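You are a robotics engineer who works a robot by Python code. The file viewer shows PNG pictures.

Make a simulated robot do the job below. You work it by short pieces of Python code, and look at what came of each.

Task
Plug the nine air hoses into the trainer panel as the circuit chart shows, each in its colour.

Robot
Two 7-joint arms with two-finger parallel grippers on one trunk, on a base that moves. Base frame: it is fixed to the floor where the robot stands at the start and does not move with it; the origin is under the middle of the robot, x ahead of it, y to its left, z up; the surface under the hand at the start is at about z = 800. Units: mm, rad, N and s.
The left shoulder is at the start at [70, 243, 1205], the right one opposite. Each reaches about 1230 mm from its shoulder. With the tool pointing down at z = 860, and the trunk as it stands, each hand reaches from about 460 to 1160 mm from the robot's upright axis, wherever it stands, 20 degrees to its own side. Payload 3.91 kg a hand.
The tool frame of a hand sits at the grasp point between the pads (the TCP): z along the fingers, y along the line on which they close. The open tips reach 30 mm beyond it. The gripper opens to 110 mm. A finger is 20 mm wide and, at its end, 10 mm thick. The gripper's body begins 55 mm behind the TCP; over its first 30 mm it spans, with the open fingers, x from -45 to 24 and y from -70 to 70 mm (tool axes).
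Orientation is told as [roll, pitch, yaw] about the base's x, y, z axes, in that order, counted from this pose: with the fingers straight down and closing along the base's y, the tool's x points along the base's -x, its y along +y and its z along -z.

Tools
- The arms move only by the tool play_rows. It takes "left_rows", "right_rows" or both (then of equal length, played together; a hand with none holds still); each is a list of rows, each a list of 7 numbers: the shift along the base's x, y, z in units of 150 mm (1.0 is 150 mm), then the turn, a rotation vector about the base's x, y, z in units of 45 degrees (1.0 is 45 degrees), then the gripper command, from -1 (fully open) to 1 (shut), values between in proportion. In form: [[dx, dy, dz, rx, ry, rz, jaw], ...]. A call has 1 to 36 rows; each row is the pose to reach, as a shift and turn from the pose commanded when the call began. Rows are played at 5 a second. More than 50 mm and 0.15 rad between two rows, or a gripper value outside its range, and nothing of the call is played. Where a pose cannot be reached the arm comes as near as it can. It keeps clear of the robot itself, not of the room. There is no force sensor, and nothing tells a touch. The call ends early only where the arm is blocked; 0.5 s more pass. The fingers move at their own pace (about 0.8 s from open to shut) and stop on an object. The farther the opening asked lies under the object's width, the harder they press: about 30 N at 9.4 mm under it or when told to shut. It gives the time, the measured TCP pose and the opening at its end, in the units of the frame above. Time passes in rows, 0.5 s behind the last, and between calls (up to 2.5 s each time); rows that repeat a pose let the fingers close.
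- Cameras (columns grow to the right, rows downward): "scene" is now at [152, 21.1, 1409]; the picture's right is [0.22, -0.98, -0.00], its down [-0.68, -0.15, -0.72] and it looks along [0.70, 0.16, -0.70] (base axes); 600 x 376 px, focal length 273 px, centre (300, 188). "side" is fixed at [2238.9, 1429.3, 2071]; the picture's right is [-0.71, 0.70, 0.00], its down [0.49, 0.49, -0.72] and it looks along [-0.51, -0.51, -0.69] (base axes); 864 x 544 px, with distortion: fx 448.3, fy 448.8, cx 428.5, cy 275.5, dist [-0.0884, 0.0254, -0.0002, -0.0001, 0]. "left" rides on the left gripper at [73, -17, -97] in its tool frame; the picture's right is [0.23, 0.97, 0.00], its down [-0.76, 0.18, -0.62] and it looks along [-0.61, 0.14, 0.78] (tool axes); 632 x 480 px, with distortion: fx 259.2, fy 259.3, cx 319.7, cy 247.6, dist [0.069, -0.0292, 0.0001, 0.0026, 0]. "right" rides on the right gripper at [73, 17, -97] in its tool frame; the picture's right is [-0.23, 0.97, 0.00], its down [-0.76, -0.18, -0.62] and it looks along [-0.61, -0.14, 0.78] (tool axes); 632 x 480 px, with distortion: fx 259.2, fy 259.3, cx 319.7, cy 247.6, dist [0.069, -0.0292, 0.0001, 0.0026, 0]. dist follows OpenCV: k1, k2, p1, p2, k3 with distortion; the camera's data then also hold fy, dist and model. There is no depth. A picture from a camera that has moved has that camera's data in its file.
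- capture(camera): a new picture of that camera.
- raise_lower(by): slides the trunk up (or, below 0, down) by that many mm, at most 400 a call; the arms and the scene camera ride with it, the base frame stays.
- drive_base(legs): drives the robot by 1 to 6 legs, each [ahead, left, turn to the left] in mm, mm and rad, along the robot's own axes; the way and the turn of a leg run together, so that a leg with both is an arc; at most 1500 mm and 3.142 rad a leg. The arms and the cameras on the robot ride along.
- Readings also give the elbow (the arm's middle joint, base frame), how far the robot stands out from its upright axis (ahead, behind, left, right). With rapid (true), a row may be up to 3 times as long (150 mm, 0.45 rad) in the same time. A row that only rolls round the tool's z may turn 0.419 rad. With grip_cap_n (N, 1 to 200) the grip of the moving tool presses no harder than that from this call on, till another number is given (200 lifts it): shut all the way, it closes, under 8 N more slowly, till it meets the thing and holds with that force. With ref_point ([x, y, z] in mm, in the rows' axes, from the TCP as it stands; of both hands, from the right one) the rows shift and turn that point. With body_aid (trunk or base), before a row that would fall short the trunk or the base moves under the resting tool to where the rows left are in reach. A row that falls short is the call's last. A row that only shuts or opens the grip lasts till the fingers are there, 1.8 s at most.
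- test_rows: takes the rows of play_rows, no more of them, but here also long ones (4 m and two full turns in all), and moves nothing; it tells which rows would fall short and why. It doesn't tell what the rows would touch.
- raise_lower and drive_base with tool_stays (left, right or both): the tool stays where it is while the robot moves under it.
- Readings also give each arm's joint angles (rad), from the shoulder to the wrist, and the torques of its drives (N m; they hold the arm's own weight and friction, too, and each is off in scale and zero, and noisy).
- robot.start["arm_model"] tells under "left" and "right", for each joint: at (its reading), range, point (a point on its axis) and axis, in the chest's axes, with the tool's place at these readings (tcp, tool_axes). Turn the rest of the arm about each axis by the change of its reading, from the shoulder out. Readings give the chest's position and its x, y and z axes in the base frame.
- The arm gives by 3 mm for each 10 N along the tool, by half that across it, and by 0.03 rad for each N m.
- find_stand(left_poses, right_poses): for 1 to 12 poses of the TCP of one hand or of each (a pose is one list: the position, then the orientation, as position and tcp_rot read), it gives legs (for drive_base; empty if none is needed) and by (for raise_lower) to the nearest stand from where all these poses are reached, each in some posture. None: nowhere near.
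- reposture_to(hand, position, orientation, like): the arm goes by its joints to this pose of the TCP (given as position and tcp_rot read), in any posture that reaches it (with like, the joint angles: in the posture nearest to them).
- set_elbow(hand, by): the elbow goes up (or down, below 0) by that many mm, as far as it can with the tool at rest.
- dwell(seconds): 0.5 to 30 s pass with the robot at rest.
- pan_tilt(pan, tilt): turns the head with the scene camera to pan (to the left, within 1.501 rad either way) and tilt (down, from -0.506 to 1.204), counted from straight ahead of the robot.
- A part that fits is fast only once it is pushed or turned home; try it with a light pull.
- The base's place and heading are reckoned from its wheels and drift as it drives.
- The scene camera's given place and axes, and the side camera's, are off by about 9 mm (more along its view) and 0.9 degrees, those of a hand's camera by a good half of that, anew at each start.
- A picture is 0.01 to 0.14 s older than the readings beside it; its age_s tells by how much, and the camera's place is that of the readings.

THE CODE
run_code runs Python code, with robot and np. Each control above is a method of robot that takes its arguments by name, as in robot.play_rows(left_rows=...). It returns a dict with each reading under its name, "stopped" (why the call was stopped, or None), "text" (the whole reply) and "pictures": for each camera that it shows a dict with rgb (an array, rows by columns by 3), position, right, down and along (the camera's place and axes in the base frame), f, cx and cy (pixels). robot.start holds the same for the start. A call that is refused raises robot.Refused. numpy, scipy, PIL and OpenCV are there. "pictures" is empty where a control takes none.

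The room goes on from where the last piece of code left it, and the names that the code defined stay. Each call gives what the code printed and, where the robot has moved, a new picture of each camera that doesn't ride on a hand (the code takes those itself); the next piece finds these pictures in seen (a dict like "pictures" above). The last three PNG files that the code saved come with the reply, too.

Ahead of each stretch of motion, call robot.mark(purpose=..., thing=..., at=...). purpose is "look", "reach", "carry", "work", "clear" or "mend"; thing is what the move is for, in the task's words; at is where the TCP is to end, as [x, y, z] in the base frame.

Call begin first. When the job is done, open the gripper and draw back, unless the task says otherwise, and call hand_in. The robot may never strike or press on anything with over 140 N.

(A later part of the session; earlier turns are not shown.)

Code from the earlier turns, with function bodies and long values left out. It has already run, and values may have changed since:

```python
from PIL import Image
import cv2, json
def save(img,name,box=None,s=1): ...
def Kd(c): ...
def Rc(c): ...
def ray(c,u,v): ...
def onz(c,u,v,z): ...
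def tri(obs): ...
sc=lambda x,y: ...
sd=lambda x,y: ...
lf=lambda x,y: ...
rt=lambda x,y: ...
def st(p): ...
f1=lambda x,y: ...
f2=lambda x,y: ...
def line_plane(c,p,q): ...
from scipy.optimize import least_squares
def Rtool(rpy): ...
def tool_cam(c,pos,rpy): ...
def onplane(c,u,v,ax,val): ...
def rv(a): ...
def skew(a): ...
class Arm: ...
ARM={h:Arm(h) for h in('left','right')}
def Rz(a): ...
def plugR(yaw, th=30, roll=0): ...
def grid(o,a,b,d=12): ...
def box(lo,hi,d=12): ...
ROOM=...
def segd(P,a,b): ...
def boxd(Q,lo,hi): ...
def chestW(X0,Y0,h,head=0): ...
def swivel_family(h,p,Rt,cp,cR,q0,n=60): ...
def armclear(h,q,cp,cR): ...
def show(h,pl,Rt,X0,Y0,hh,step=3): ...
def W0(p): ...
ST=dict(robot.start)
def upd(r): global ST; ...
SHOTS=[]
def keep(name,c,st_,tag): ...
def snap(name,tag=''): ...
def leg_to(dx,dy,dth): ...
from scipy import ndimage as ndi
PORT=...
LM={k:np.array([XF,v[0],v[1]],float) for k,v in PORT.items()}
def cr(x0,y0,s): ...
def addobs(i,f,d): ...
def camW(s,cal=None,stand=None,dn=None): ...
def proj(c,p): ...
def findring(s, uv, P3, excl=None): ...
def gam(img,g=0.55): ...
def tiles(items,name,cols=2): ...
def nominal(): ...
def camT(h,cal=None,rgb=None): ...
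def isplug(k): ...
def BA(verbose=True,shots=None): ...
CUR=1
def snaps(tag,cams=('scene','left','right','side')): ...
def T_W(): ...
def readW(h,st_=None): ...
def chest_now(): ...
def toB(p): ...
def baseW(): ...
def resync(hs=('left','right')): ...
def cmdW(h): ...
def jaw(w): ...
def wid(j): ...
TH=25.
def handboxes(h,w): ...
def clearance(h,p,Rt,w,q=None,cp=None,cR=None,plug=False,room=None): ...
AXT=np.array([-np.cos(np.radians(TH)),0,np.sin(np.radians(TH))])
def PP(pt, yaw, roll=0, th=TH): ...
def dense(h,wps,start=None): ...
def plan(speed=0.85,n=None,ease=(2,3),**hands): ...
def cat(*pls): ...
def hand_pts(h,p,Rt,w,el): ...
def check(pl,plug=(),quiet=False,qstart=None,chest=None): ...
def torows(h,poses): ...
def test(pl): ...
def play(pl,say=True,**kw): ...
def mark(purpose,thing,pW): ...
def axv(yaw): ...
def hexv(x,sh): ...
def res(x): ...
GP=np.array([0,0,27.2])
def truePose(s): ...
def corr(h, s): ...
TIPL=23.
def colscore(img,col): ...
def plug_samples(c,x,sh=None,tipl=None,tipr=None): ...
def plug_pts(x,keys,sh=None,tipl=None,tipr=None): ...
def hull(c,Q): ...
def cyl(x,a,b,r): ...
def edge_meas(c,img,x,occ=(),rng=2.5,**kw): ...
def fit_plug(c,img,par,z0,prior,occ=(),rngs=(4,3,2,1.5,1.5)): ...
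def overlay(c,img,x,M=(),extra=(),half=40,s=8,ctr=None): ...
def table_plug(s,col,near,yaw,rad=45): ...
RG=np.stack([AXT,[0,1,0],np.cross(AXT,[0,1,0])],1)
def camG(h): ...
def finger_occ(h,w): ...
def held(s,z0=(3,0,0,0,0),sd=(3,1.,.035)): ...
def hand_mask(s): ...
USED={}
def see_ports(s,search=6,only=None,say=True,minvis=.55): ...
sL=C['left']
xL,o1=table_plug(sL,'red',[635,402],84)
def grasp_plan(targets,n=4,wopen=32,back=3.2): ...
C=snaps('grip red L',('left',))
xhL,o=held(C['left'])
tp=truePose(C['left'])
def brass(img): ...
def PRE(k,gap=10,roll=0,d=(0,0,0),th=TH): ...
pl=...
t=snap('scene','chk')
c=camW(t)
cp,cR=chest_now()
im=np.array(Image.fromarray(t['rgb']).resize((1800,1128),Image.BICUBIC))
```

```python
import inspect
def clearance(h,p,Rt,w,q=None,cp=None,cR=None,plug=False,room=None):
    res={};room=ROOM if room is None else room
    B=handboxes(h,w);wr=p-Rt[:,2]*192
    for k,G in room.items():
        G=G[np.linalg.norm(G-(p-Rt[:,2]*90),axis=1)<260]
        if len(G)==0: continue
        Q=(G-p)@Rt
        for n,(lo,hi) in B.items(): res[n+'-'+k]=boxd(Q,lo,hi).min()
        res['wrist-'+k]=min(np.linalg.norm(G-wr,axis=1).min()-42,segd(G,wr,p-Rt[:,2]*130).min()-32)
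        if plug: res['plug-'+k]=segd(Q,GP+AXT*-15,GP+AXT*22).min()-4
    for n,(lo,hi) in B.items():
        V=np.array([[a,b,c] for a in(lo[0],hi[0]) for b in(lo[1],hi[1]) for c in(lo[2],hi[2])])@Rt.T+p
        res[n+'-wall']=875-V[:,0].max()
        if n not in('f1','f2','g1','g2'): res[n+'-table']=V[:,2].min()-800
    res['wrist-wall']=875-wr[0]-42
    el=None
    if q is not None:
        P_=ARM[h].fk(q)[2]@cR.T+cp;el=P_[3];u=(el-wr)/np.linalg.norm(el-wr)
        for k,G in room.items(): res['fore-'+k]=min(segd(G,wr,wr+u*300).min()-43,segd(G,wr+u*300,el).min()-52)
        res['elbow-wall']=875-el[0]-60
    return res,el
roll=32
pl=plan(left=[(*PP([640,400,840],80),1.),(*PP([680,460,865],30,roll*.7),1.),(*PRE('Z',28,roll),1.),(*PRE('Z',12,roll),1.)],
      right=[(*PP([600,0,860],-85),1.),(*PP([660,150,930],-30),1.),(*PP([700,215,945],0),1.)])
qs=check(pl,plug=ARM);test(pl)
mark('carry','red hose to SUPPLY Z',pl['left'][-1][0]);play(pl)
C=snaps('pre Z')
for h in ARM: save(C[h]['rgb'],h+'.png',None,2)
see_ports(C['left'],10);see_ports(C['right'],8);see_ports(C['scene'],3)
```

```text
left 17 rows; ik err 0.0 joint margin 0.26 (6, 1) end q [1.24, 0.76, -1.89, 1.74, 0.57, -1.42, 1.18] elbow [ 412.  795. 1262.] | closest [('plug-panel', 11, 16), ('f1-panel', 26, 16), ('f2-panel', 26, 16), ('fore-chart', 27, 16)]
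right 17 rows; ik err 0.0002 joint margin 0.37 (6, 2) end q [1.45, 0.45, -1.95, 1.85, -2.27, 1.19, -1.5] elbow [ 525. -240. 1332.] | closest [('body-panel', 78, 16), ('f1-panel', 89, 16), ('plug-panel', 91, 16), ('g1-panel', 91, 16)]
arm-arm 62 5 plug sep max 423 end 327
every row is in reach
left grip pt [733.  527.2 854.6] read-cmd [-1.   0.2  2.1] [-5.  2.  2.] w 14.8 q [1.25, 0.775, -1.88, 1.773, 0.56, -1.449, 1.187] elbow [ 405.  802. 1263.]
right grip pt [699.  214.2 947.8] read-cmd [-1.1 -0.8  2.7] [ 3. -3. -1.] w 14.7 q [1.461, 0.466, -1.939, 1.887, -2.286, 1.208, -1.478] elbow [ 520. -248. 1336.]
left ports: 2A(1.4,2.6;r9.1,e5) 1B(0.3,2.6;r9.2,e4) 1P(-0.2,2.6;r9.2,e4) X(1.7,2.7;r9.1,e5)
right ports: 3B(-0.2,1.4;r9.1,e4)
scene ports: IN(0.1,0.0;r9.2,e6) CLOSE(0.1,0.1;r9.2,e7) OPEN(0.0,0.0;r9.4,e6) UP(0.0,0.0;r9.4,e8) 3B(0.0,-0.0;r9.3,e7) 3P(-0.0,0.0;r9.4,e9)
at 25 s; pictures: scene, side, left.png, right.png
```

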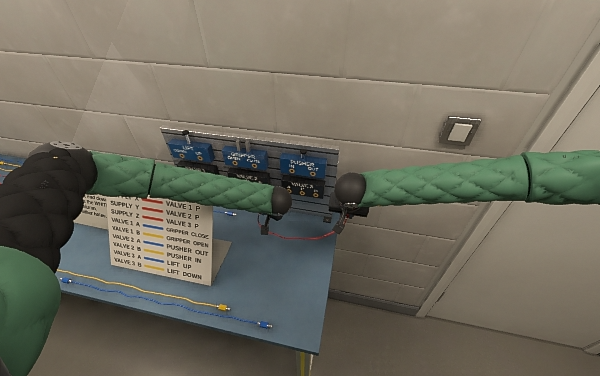

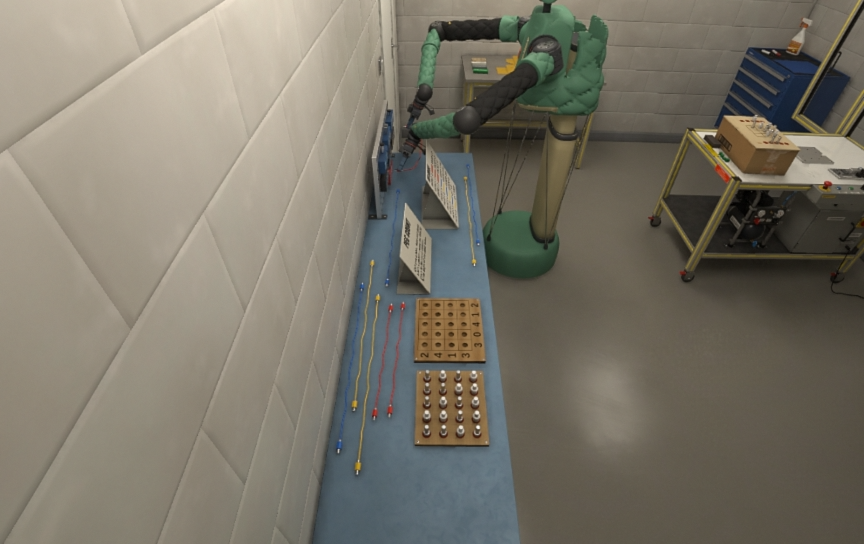

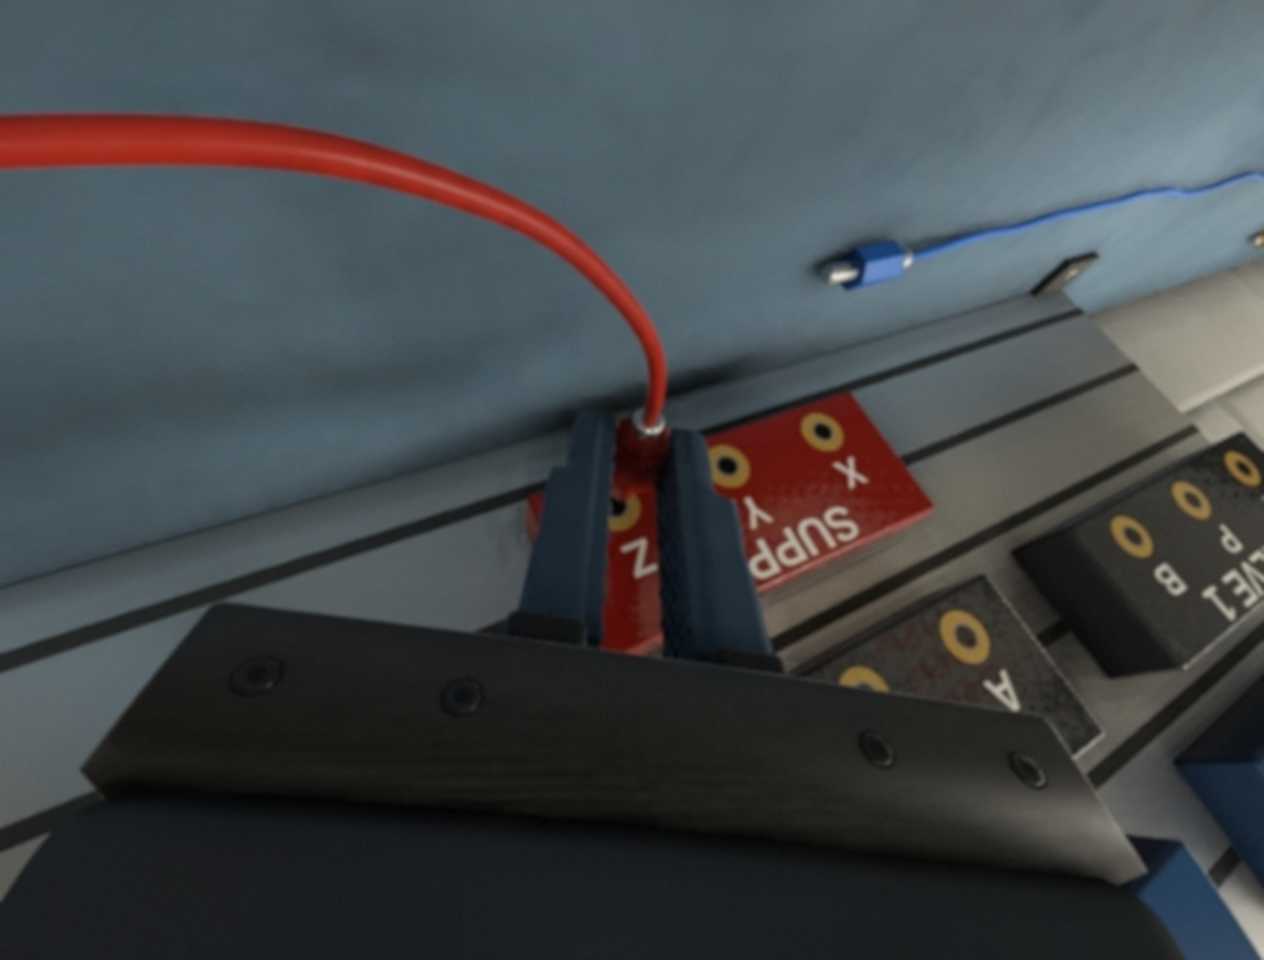

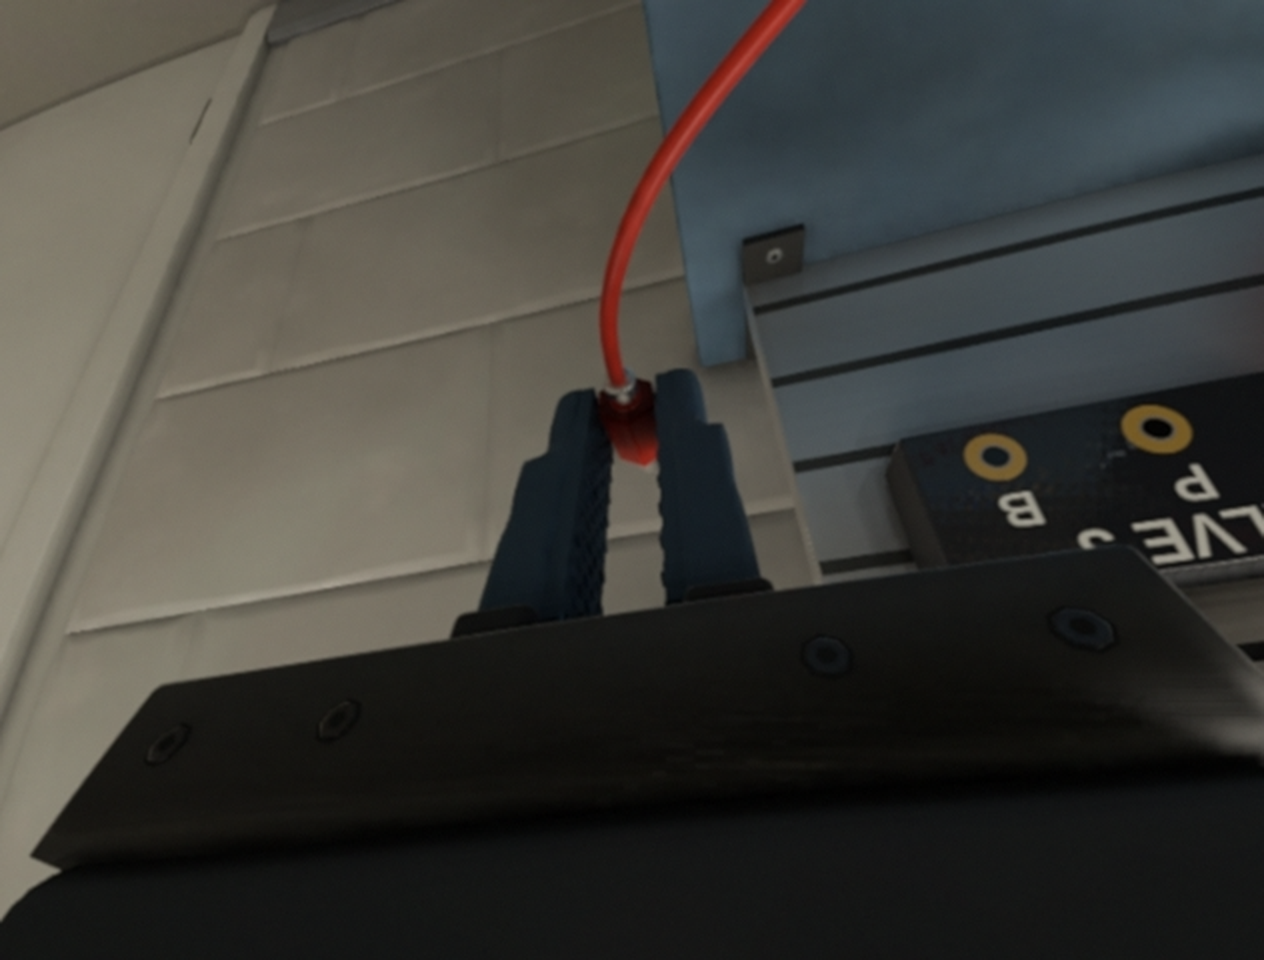

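```python
RO,RI=9.0,4.0
def ring_fit(s,k,off,ex,c=None):
    c=camW(s) if c is None else c;im=s['rgb'].astype(float);Lm=.4*im[...,0]+.6*im[...,1];Bm=brass(s['rgb']);t=np.arange(40)*np.pi/20;circ=np.stack([0*t,np.cos(t),np.sin(t)],1)
    off=np.array(off,float);H_,W_=Lm.shape;rr=np.array([RO,RI])
    at=lambda A,p:ndi.map_coordinates(A,[p[...,1],p[...,0]],order=1,mode='nearest')
    for rng in(2.2,1.5,1.2):
        M=[];pm=proj(c,LM[k]+6.5*circ)+off;okb=(at(Bm,pm)>.12)&(at(ex*1.,pm)<.5)
        for e,(r,sg) in enumerate(((rr[0],-1),(rr[1],1))):
            p=proj(c,LM[k]+r*circ)+off;p1=proj(c,LM[k]+(r+1)*circ)+off;tg=np.roll(p,-1,0)-np.roll(p,1,0);n=np.stack([tg[:,1],-tg[:,0]],1);n/=np.linalg.norm(n,axis=1)[:,None];sc_=((p1-p)*n).sum(1);n*=np.sign(sc_)[:,None];sc_=np.abs(sc_)
            d=np.arange(-rng-1,rng+1.01,.25)
            for i in range(40):
                if not okb[i] or at(ex*1.,p[i][None])[0]>.5 or not(3<p[i,0]<W_-4 and 3<p[i,1]<H_-4): continue
                v=at(Lm,p[i]+d[:,None]*n[i]);g=sg*ndi.gaussian_filter1d(v,2.2,order=1,mode='nearest')*4;j=int(np.argmax(g[4:-4]))+4
                if g[j]<5 or j in(4,len(d)-5): continue
                M.append((e,*n[i],sc_[i],d[j]+.125*(g[j-1]-g[j+1])/(g[j-1]-2*g[j]+g[j+1]-1e-9)))
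        if len(M)<16: return None
        M=np.array(M);e=M[:,0].astype(int)
        o=least_squares(lambda z:np.r_[(M[:,1]*z[0]+M[:,2]*z[1]+M[:,3]*z[2+e]-M[:,4])/.3,(rr+z[2:]-[RO,RI])/.06],np.zeros(4),loss='cauchy');off+=o.x[:2];rr=rr+o.x[2:]
    r=o.fun[:len(M)]*.3;inl=np.abs(r)<.6
    if inl.sum()<16: return None
    N=M[inl][:,1:3];sd=.45/np.sqrt(np.linalg.eigvalsh(N.T@N)[0])
    return off,rr,int(inl.sum()),float(np.sqrt(np.mean(r[inl]**2))),sd
def see_ports(s,search=6,only=None,say=True,minvis=.25,skip=()):
    c=camW(s);ex=hand_mask(s);Bm=brass(s['rgb']);t=np.arange(24)*np.pi/12;circ=np.stack([0*t,np.cos(t),np.sin(t)],1);H_,W_=Bm.shape;cand={}
    Lm=ndi.gaussian_filter(s['rgb'][...,:2].astype(float).mean(2),.5)
    for k in PORT:
        if k in USED or k in skip or (only and k not in only): continue
        d=LM[k]-c['position']
        if d@c['along']<0.55*np.linalg.norm(d) or d[0]<0.2*np.linalg.norm(d): continue
        p=proj(c,LM[k]+6.5*circ)
        if p.min()<4 or p[:,0].max()>W_-5 or p[:,1].max()>H_-5: continue
        ok=~ex[p[:,1].round().astype(int),p[:,0].round().astype(int)]
        if ok.mean()>=minvis: cand[k]=(p[ok],proj(c,LM[k]+11.5*circ)[ok],proj(c,LM[k]+1.5*circ)[ok])
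    if not cand: print('no ports');return
    at=lambda A,p,dx,dy:ndi.map_coordinates(A,[p[:,1]+dy,p[:,0]+dx],order=1,mode='nearest')
    def sc_(Q,dx,dy): return (np.sqrt(at(Bm,Q[0],dx,dy))*np.clip((at(Lm,Q[0],dx,dy)-np.maximum(at(Lm,Q[1],dx,dy),at(Lm,Q[2],dx,dy)))/35,0,1)).mean()
    allp=[np.vstack([v[i] for v in cand.values()]) for i in range(3)];g=np.arange(-search,search+.1,.5 if search<5 else 1)
    best=max((sc_(allp,dx,dy),dx,dy) for dx in g for dy in g);ob=s.setdefault('obs',{});out=[]
    for k in PORT: ob.pop(k,None)
    for k,Q in cand.items():
        g=np.arange(-3,3.1,.5) if s['cam'] in ARM else np.arange(-1.5,1.6,.5)
        b=max((sc_(Q,best[1]+dx,best[2]+dy)-.004*np.hypot(dx,dy),best[1]+dx,best[2]+dy) for dx in g for dy in g)
        if b[0]<.2: continue
        uv=proj(c,LM[k])[0];ppm=np.linalg.norm(proj(c,LM[k]+[0,0,1])[0]-uv),np.linalg.norm(proj(c,LM[k]+[0,1,0])[0]-uv)
        if min(ppm)>.75:
            r=ring_fit(s,k,b[1:],ex,c)
            if r is None or r[4]>.35: continue
            ob[k]=(*(uv+r[0]),max(.15,r[4]*1.5));out.append(f"{k}({r[0][0]:.1f},{r[0][1]:.1f};r{r[1][0]:.2f},{r[1][1]:.2f},n{r[2]},e{r[3]:.2f})")
        elif len(Q[0])>18:
            r=findring(s,uv+b[1:],LM[k],ex)
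            if r is None: continue
            x,rms,col=r
            if np.linalg.norm(x[:2]-uv-b[1:])<1.5 and 8.5<x[2]<10.2 and rms<11: ob[k]=(x[0],x[1],.22);out.append(f"{k}({x[0]-uv[0]:.1f},{x[1]-uv[1]:.1f})")
    if say: print(s['cam'],'ports:',' '.join(out))
see_ports(C['left'],10);see_ports(C['right'],8);see_ports(C['scene'],3)
C['right']['obs']['footR']=(*cr(0,0,2)(774,256),.8)
C['left']['obs']['blu2R']=(*cr(0,0,2)(875,265),1.)
for t in SHOTS:
    if t['tag'] in('raised','pre red L') and t['cam'] in('left','scene'): see_ports(t,3)
nominal();BA()
```

```text
left ports: 2A(1.5,2.4;r9.10,3.85,n80,e0.20) 1B(0.4,2.5;r9.10,3.82,n80,e0.25) 1P(-0.2,2.6) Y(2.5,2.6;r9.02,3.68,n35,e0.10) X(1.8,2.7;r9.22,3.50,n80,e0.16)
right ports: 3B(-0.4,1.1;r9.13,3.90,n80,e0.17) 3P(-0.6,1.1;r9.17,3.77,n79,e0.24)
scene ports: OUT(0.1,0.1) IN(0.1,0.0) CLOSE(0.1,0.1) OPEN(0.0,0.0) UP(-0.0,0.0) 3B(0.0,-0.0) 3P(-0.0,0.0)
scene ports: OUT(0.1,0.0) IN(0.1,0.1) CLOSE(0.0,0.0) OPEN(0.1,0.1) UP(-0.0,-0.0) 3B(0.0,-0.0) 3P(0.0,-0.0) 3A(-0.0,-0.0) 2B(-0.1,-0.0) 2P(-0.0,0.0) 2A(0.1,0.0) 1B(-0.0,0.0) 1P(0.0,0.0)
left ports: OUT(-0.0,-0.1;r9.23,3.79,n80,e0.25) IN(-0.1,-0.0) CLOSE(-0.1,0.0) OPEN(-0.1,-0.0) UP(-0.0,0.0) 3B(0.0,-0.1) 3P(-0.1,-0.0) 3A(-0.1,-0.1) 2B(-0.1,-0.0) 2P(-0.1,0.0) 2A(-0.1,0.1) 1B(-0.1,-0.1) 1P(-0.1,-0.2)
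scene ports: OUT(-0.0,-0.0) IN(-0.0,0.0) CLOSE(0.0,-0.0) OPEN(0.1,0.1) UP(0.0,0.0) 2P(0.0,-0.0) 2A(0.0,-0.0) 1B(-0.0,-0.0) 1P(0.0,0.0)
left ports: 3A(0.7,0.1;r9.06,3.91,n67,e0.29) Z(0.1,0.0) Y(-0.1,0.1) X(-0.1,0.2)
rms 0.42 pad [ 9.3 27.8] table [801.8] [1.]
scene [ -3.6   0.2 -10.7] [0.88, -0.01, 0.41] sd [1.6 1.6 1.2] [0.1, 0.11, 0.09]
left [ 0.6 -4.9 -2.5] [0.43, 0.27, 0.16] sd [0.3 0.6 0.7] [0.07, 0.09, 0.07]
right [2.3 1.4 6.7] [-0.44, -0.09, -0.08] sd [0.3 0.6 0.7] [0.12, 0.11, 0.08]
side [ 0.3 -0.2 -5. ] [-0.04, 0.09, -0.47] sd [5.2 5.1 6.9] [0.14, 0.15, 0.18]
stand 0 [-1.5 -2.3] 45.04
stand 1 [ 3.3 -3. ] 46.26
scene start dn [ 0.   0.5 -0.2] [-0.2 -0.  -0.3] med 0.08 worst pegTL 1.7
right start dn [ 0.  -0.1 -0.9] [-1.1 -0.4 -0.3] med 0.14 worst chFR 1.1
left start dn [-0.1 -0.4  0.3] [-1.4 -0.5  0.7] med 0.22 worst chFL 0.5
side start dn [-0.  0.  0.] [0. 0. 0.] med 0.27 worst chTL 1.3
scene stand1 dn [-0.4 -0.4  0.1] [ 0.1 -0.3  0.4] med 0.07 worst chFR 0.8
left stand1 dn [0.6 1.  0.5] [-0.3 -1.  -0.7] med 0.08 worst 1A 0.8
right stand1 dn [-0.3  0.6  0.4] [1.6 0.2 1. ] med 0.43 worst tabBR 0.5
scene raised dn [ 0.   0.1 -0. ] [ 0.1 -0.  -0.1] med 0.05 worst 2B 0.1
left raised dn [0.4 0.7 0.6] [-0.1 -1.   0.4] med 0.07 worst 1P 0.2
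right pre red R dn [ 0.4 -0.2  1.1] [-0.5  0.5 -0.4] med 0.21 worst bluR 0.3
scene pre red L dn [-0.  -0.   0.1] [ 0.2 -0.1 -0.1] med 0.03 worst OPEN 0.1
left pre red L dn [ 0.1 -1.  -0.6] [-1.2  2.6  0. ] med 0.08 worst chFR 1.5
scene pre Z dn [0.  0.1 0. ] [ 0.1 -0.  -0. ] med 0.04 worst CLOSE 0.1
left pre Z dn [-0.7 -1.2 -1.3] [-0.7  0.1  1.6] med 0.06 worst blu2R 0.5
right pre Z dn [-0.   0.3 -0.2] [ 0.5  0.3 -0. ] med 0.03 worst footR 0.2
at 25 s; pictures: none, as the robot has not moved
```

```python
def localize(s,say=True):
    ks=list(s['obs']);ob=np.array([s['obs'][k] for k in ks]);Q=np.array([LM[k] for k in ks]);sg=np.array([1.3]*3+[.003]*3)
    o=least_squares(lambda d:np.r_[((proj(camW(s,dn=d*sg),Q)-ob[:,:2])/ob[:,2:]).ravel(),d],np.zeros(6),loss='soft_l1',f_scale=2);s['dn']=o.x*sg
    cov=np.linalg.inv(o.jac.T@o.jac)*np.outer(sg,sg);c=camW(s);tp=truePose(s);lever=tp[0]+tp[1]@(GP+25*AXT)-c['position'];J=np.c_[np.eye(3),-skew(lever)]
    if say: print(s['cam'],'dn',s['dn'][:3],s['dn'][3:]*1000,'res px',np.abs(o.fun[:-6]*np.repeat(ob[:,2],2)).max().round(2),'tip sd',np.sqrt(np.diag(J@cov@J.T)).round(2).tolist())
def plugW(s,x):
    p,Rt=truePose(s);Rg=Rt@RG;a=Rg@Rz(x[3])@rv([0,-x[4],0])[:,0];ctr=p+Rt@GP+Rg@x[:3];return ctr,a
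def status(s,k,x=None,z0=(3,0,0,0,0),sd=(3,1.,.035),half=45):
    h=s['cam'];M=()
    if x is None: x,_=held(s,z0,sd)
    ctr,a=plugW(s,x);tip=ctr+a*TIPL
    print(h,k,'tip-port',(tip-LM[k]).round(2).tolist(),'axis yaw,pitch',np.degrees([np.arctan2(a[1],a[0]),np.arcsin(a[2])]).round(1).tolist())
    p,Rt=truePose(s);Rg=Rt@RG;t=np.arange(32)*np.pi/16;circ=np.stack([0*t,np.cos(t),np.sin(t)],1)
    return x,overlay(camG(h),s['rgb'],x,extra=[(LM[k]+r*circ-p-Rt@GP)@Rg for r in(RO,RI)],half=half,s=7,ctr=proj(camG(h),[14,0,0])[0])
localize(C['left']);xl,o1=status(C['left'],'Z',z0=(2,.3,0,0,0))
xr_,o2=held(C['right'],z0=(2.5,.5,0,0,0))
save(o1,'a.png');save(o2,'b.png')
prev=[t for t in SHOTS if t['tag']=='grip red L'][0]
tiles([(gam(prev['rgb'],.6),(285,190,365,270),8),(gam(C['left']['rgb'],.6),(285,190,365,270),8)],'c.png')
```

```text
left dn [-0.7 -1.3 -1.3] [-0.7  0.1  1.8] res px 0.49 tip sd [0.3, 0.21, 0.15]
left held: centre [1.8, 0.44, 0.83] yaw,pitch [0.  0.2] tip [24.8, 0.45, 0.91] n 24 rms 0.37
left Z tip-port [-13.38, -0.63, 1.43] axis yaw,pitch [0.1, 0.1]
right held: centre [2.11, -0.29, 1.21] yaw,pitch [ 0.3 -0.4] tip [25.11, -0.18, 1.06] n 23 rms 0.39
at 25 s; pictures: a.png, b.png, c.png
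```

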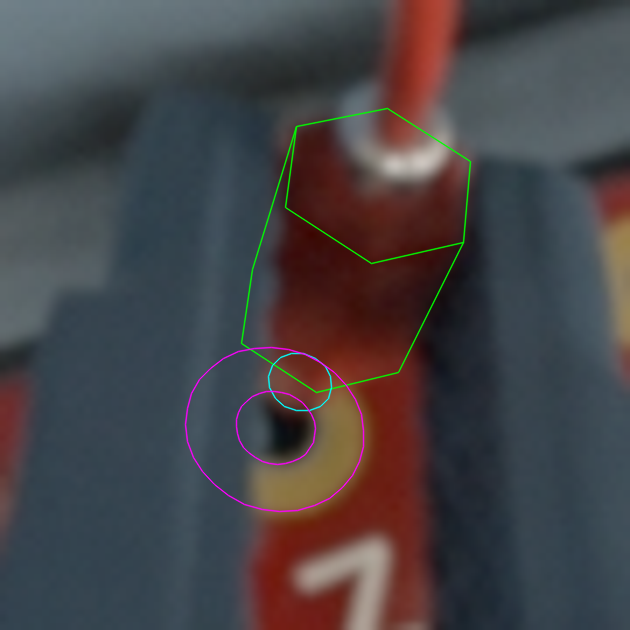

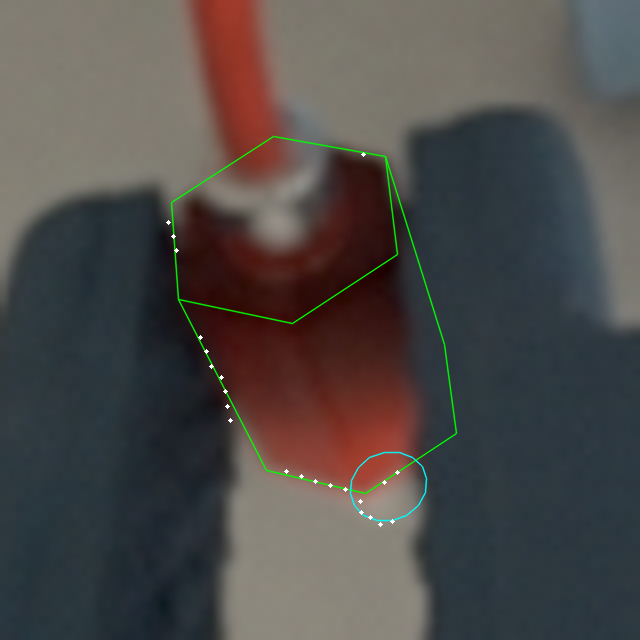

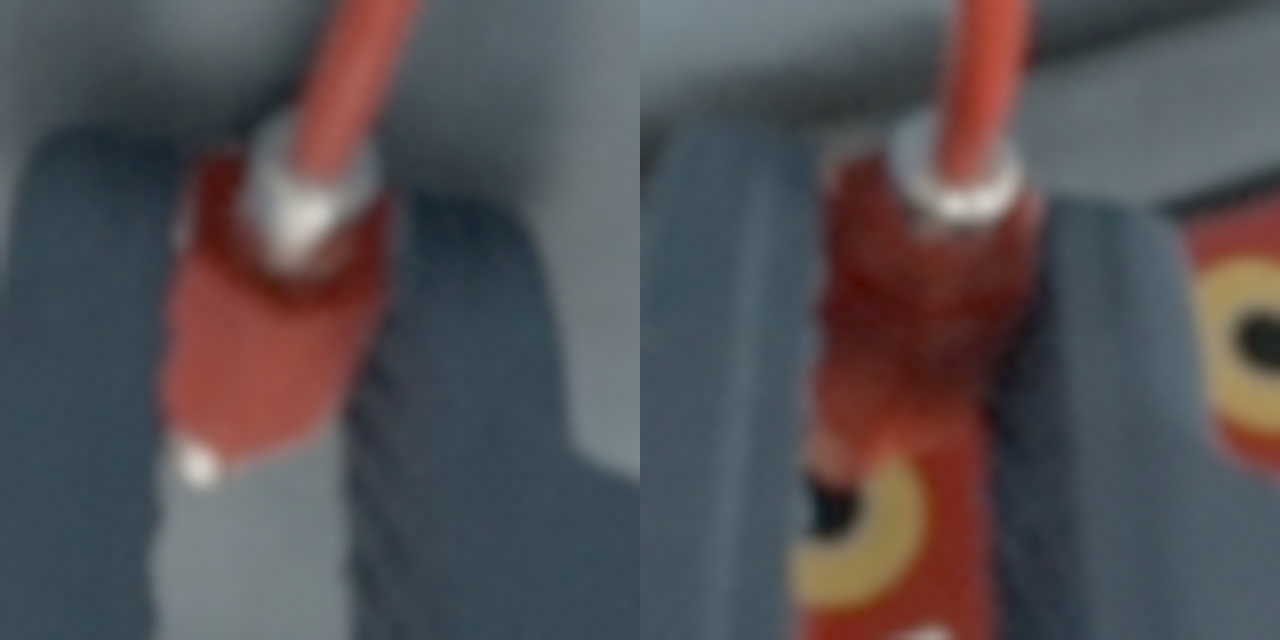

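```python
xl,o=held(prev,z0=(2,.3,0,0,0))
HX={'left':xl}
def aim(s,k,x,depth,dyz=(0,0)):
    # pose to command so that the plug's tip is 'depth' inside port k, with the plug along X
    h=s['cam'];ctr,a=plugW(s,x);tip=ctr+a*TIPL;pt,Rt=truePose(s);pc,Rc_=cmdW(h)
    ax=np.cross(a,[1,0,0]);dR=rv(ax);tipT=Rt.T@(tip-pt)
    R2=dR@Rc_;want=pc+Rc_@tipT+(LM[k]+[depth,dyz[0],dyz[1]]-tip)
    return want-R2@tipT,R2
status(C['left'],'Z',xl)
rows=[(*aim(C['left'],'Z',xl,d),1.) for d in(-8,-4,-2,-.5,1.5,3)]
mark('work','red hose into SUPPLY Z',aim(C['left'],'Z',xl,12)[0])
tq0=np.array(ST['left_joint torques']);play({'left':rows})
def look(h,k,tag='',x=None,search=5):
    s=snap(h,tag);s['stand']=CUR;see_ports(s,search);localize(s);x,o=status(s,k,HX[h] if x is None else x);return s,o
s,o=look('left','Z','in Z 3');save(o,'a.png');print(np.array(ST['left_joint torques'])-tq0)
tiles([(gam(prev['rgb'],.6),(285,190,365,270),8),(gam(s['rgb'],.6),(285,190,365,270),8)],'c.png')
```

```text
left held: centre [1.85, 0.23, 0.76] yaw,pitch [ 0.1 -0.7] tip [24.85, 0.26, 0.49] n 37 rms 0.48
left Z tip-port [-13.33, -0.58, 0.97] axis yaw,pitch [0.6, -0.6]
left grip pt [748.  527.6 853.8] read-cmd [-2.   0.1  2.6] [-4.  3.  1.] w 14.8 q [1.255, 0.761, -1.887, 1.738, 0.559, -1.421, 1.175] elbow [ 410.  795. 1267.]
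left ports: 2P(-1.2,-1.4;r9.21,3.99,n22,e0.10) 2A(-1.3,-1.3;r9.07,3.91,n80,e0.23) 1B(-1.5,-0.6;r9.04,3.87,n80,e0.28) Y(-0.5,-0.9;r9.23,3.64,n80,e0.18) X(-0.6,-0.6;r9.23,3.54,n80,e0.17)
left dn [-0.3 -0.4  0.8] [-0.7 -1.2  1.2] res px 0.18 tip sd [0.24, 0.17, 0.11]
left Z tip-port [2.09, -0.34, 0.28] axis yaw,pitch [-0.2, -0.0]
[ 3.4 -0.1  0.  -1.4 -0.6  0.2 -0.1]
at 26 s; pictures: scene, side, a.png, c.png
```

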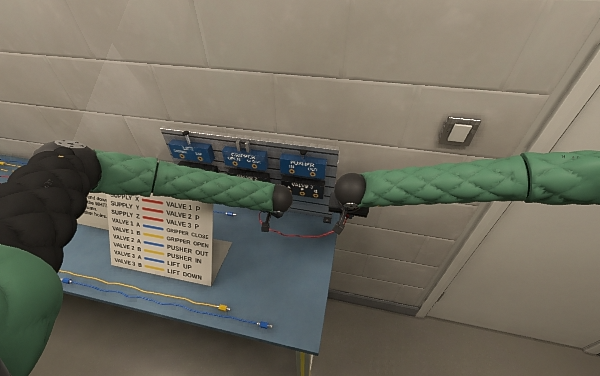

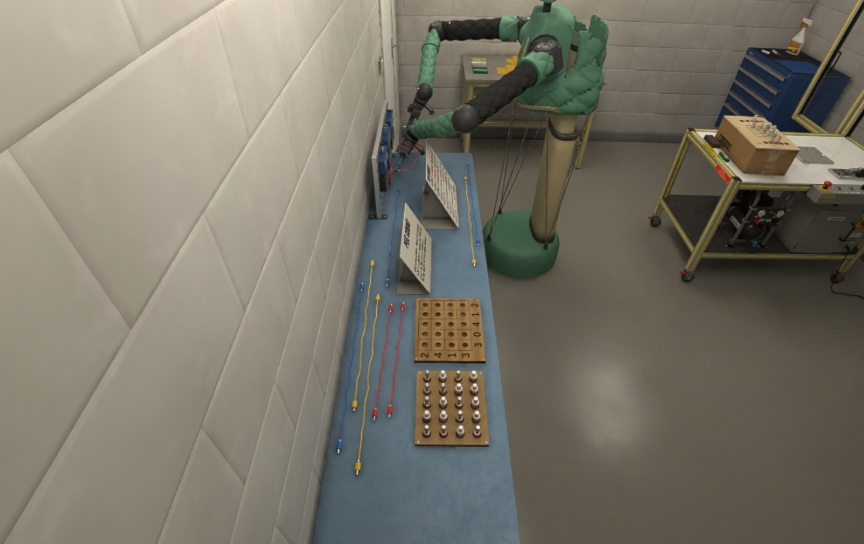

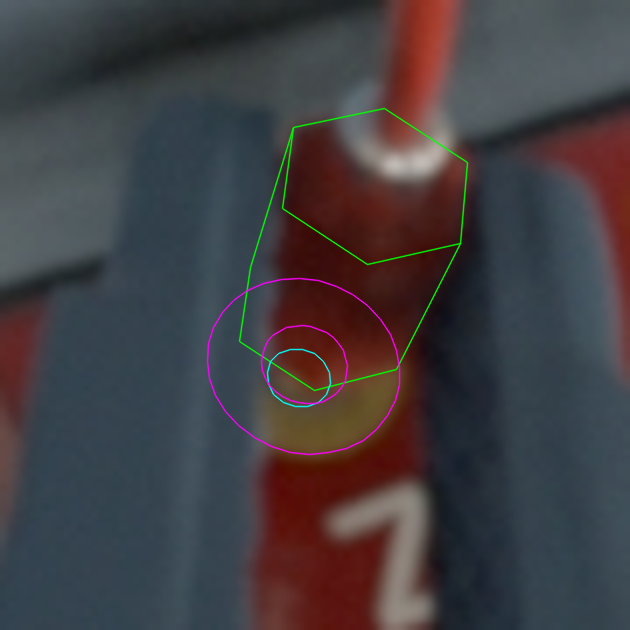

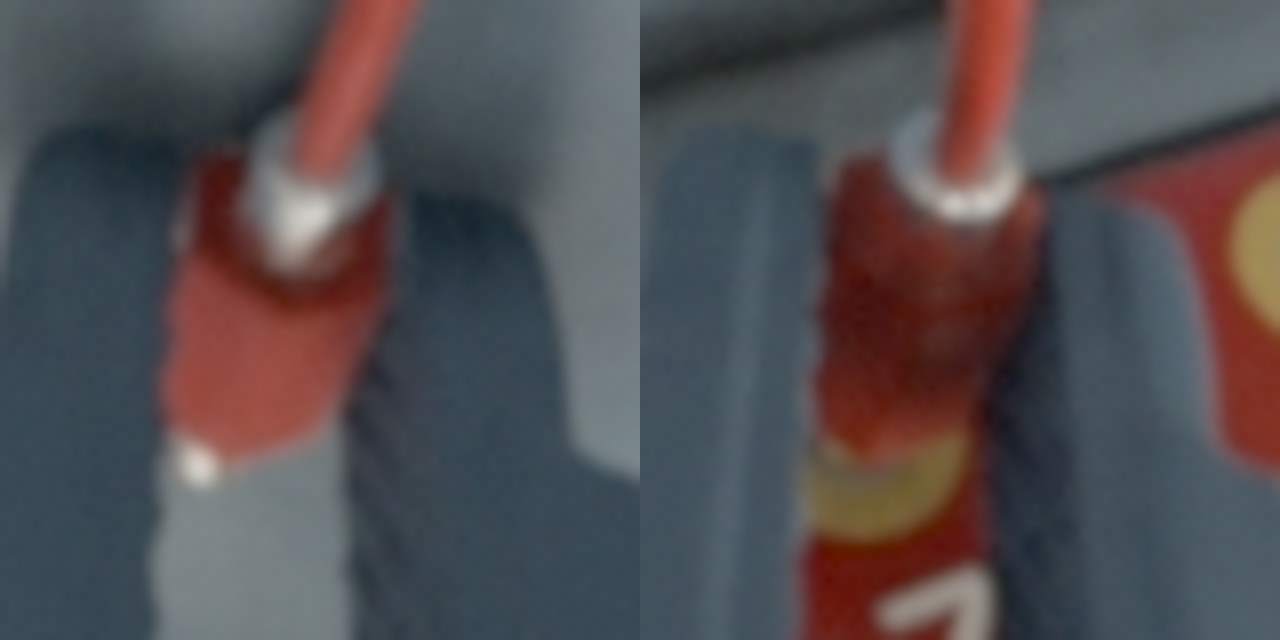

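```python
def push(h,ds,j=1.,dyz=(0,0)):
    p,Rt=cmdW(h);return {h:[(p+[d,dyz[0],dyz[1]],Rt,j) for d in ds]}
play(push('left',[2,4],dyz=(.2,-.2)))
s,o=look('left','Z','in Z 7');save(o,'a.png');print(np.array(ST['left_joint torques'])-tq0)
tiles([(gam(prev['rgb'],.6),(285,190,365,270),8),(gam(s['rgb'],.6),(285,190,365,270),8)],'c.png')
```

```text
left grip pt [752.1 527.3 854. ] read-cmd [-2.  -0.5  2.9] [-1.  2.  2.] w 14.8 q [1.255, 0.757, -1.883, 1.73, 0.559, -1.417, 1.171] elbow [ 415.  795. 1265.]
left ports: 2P(-0.5,3.1;r9.28,3.99,n26,e0.21) 2A(-0.4,2.7;r9.17,3.92,n80,e0.21) 1B(0.1,2.5;r9.07,3.87,n74,e0.27) Y(-0.1,2.6;r9.23,3.64,n80,e0.17) X(-0.1,2.4;r9.27,3.57,n80,e0.19)
left dn [-1.2  0.8 -1.2] [-1.6  0.1 -1.6] res px 0.13 tip sd [0.23, 0.17, 0.1]
left Z tip-port [5.68, -0.29, 0.28] axis yaw,pitch [-0.1, 0.0]
[ 2.   1.8  1.3 -2.  -0.8  0.2 -0. ]
at 27 s; pictures: scene, side, a.png, c.png
```

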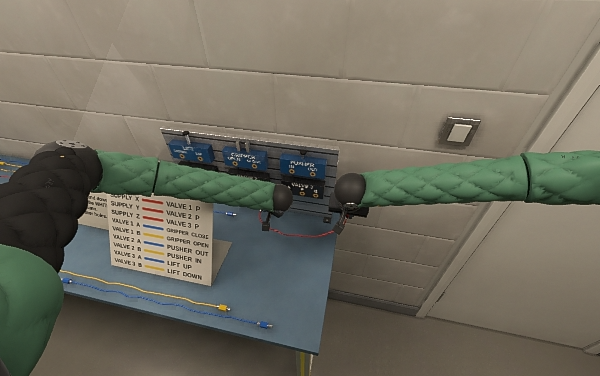

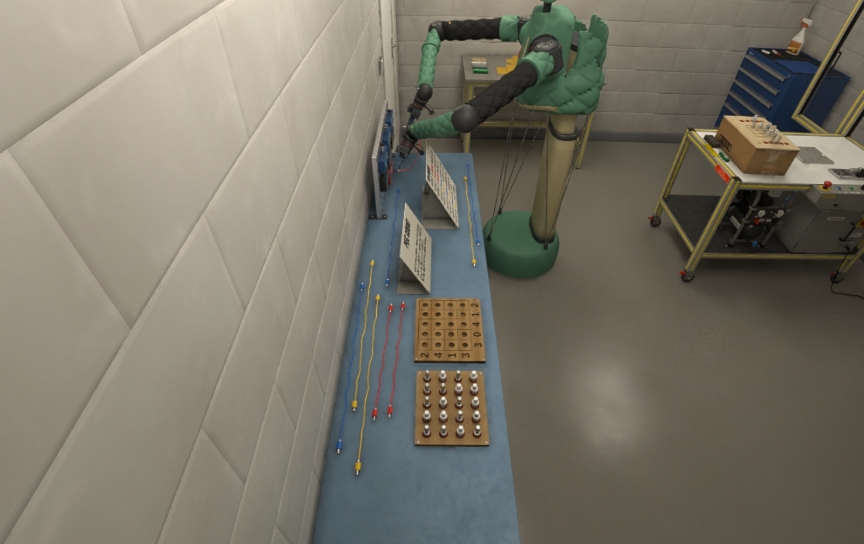

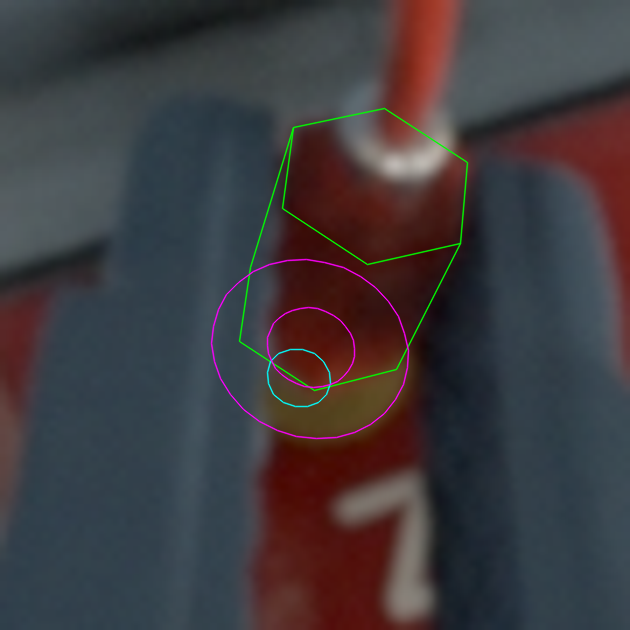

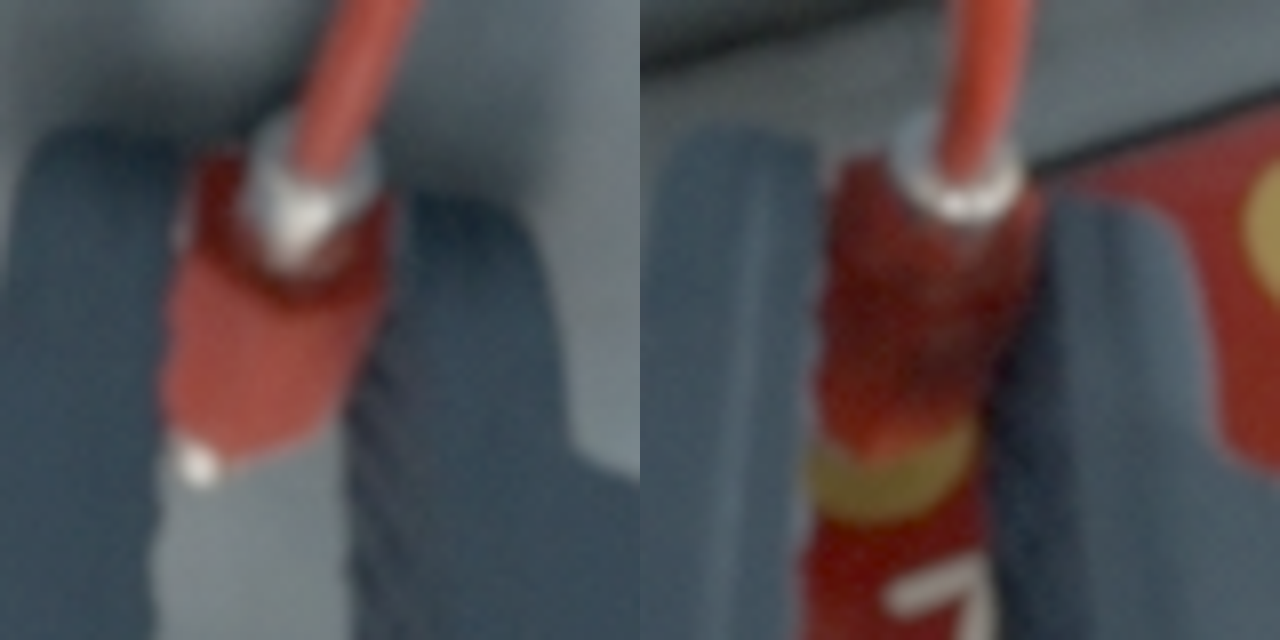

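```python
play(push('left',[3,5.5,7.5,9]))
s,o=look('left','Z','in Z 15');save(o,'a.png');print(np.array(ST['left_joint torques'])-tq0)
tiles([(gam(prev['rgb'],.6),(285,190,365,270),8),(gam(s['rgb'],.6),(285,190,365,270),8)],'c.png')
sr=snap('right','in Z 15');sr['stand']=CUR
```

```text
left grip pt [758.6 527.  853.9] read-cmd [-4.3 -0.8  2.9] [ 0. 10.  5.] w 14.8 q [1.255, 0.749, -1.878, 1.71, 0.571, -1.414, 1.157] elbow [ 415.  790. 1263.]
left ports: 2P(2.5,5.0;r9.27,3.99,n37,e0.25) 2A(2.7,4.2;r9.34,4.00,n80,e0.26) 1B(2.7,2.8;r9.17,3.96,n80,e0.29) Y(1.0,3.3;r9.32,3.70,n80,e0.20) X(1.3,2.9;r9.35,3.64,n80,e0.21)
left dn [ 0.3  0.8 -2.3] [ 0.8  2.6 -0.3] res px 0.04 tip sd [0.2, 0.15, 0.09]
left Z tip-port [11.52, -0.46, 0.33] axis yaw,pitch [0.1, -0.4]
[ 6.7 -0.4  3.  -4.4 -1.9  1.3 -0.2]
at 28 s; pictures: scene, side, a.png, c.png
```

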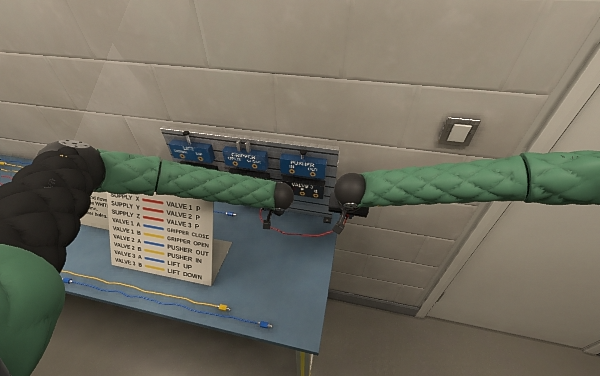

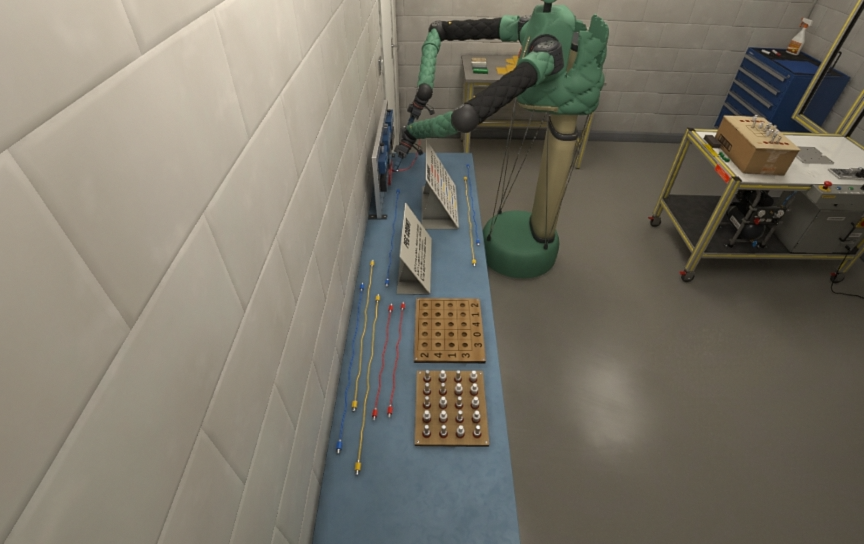

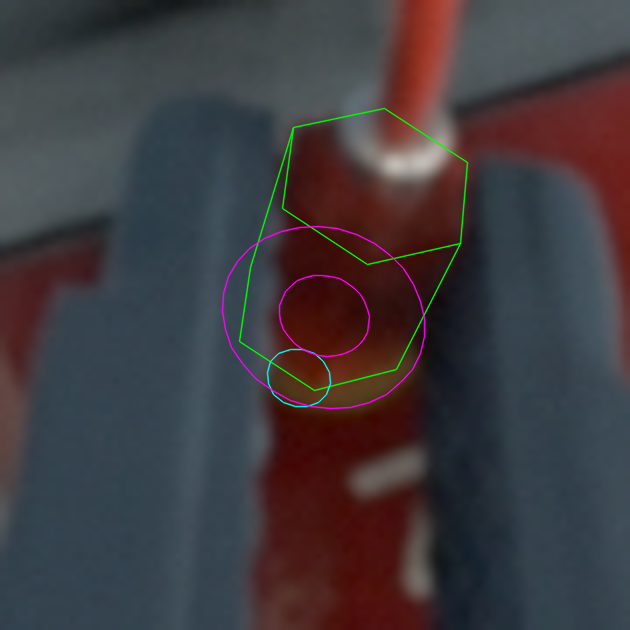

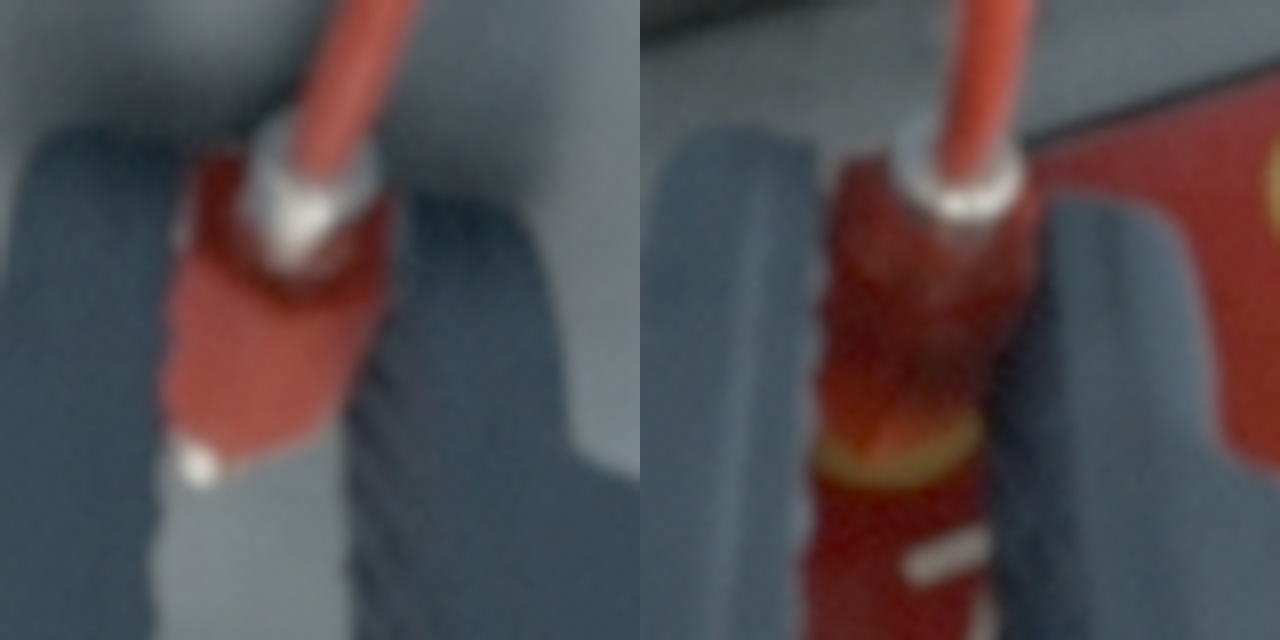

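```python
def force(h,tq0):
    q=np.array(ST[h+'_joint angles']);x,Rm,P_,A=ARM[h].fk(q);x=x+Rm@GP;J=np.cross(A,x-P_)/1000;w=1/np.array([2,2,1.2,1.2,.3,.25,.2]);cp,cR=chest_now()
    return cR@np.linalg.lstsq(J*w[:,None],(np.array(ST[h+'_joint torques'])-tq0)*w,rcond=None)[0]
print('F',force('left',tq0))
play(push('left',[1.5,3]))
s,o=look('left','Z','in Z 18');print('F',force('left',tq0))
tiles([(gam(prev['rgb'],.6),(285,190,365,270),8),(gam(s['rgb'],.6),(285,190,365,270),8)],'c.png')
```

```text
F [13.4  0.2 -2.9]
left grip pt [758.6 526.9 853.9] read-cmd [-7.1 -0.9  3. ] [-0. 17.  7.] w 14.8 q [1.255, 0.745, -1.876, 1.705, 0.576, -1.417, 1.152] elbow [ 415.  789. 1265.]
left ports: 2P(0.0,-0.9;r9.05,3.97,n35,e0.25) 2A(-0.5,-0.4;r9.06,3.92,n80,e0.25) 1B(-0.9,0.2;r9.04,3.89,n80,e0.29) Y(0.8,0.3;r9.14,3.65,n80,e0.18) X(0.4,0.5;r9.13,3.58,n80,e0.24)
left dn [-1.1 -1.3  0.1] [-0.9 -0.3  0.3] res px 0.03 tip sd [0.2, 0.15, 0.09]
left Z tip-port [11.67, -0.32, 0.26] axis yaw,pitch [0.2, -0.6]
F [22.6  0.2 -4.6]
at 29 s; pictures: scene, side, c.png
```

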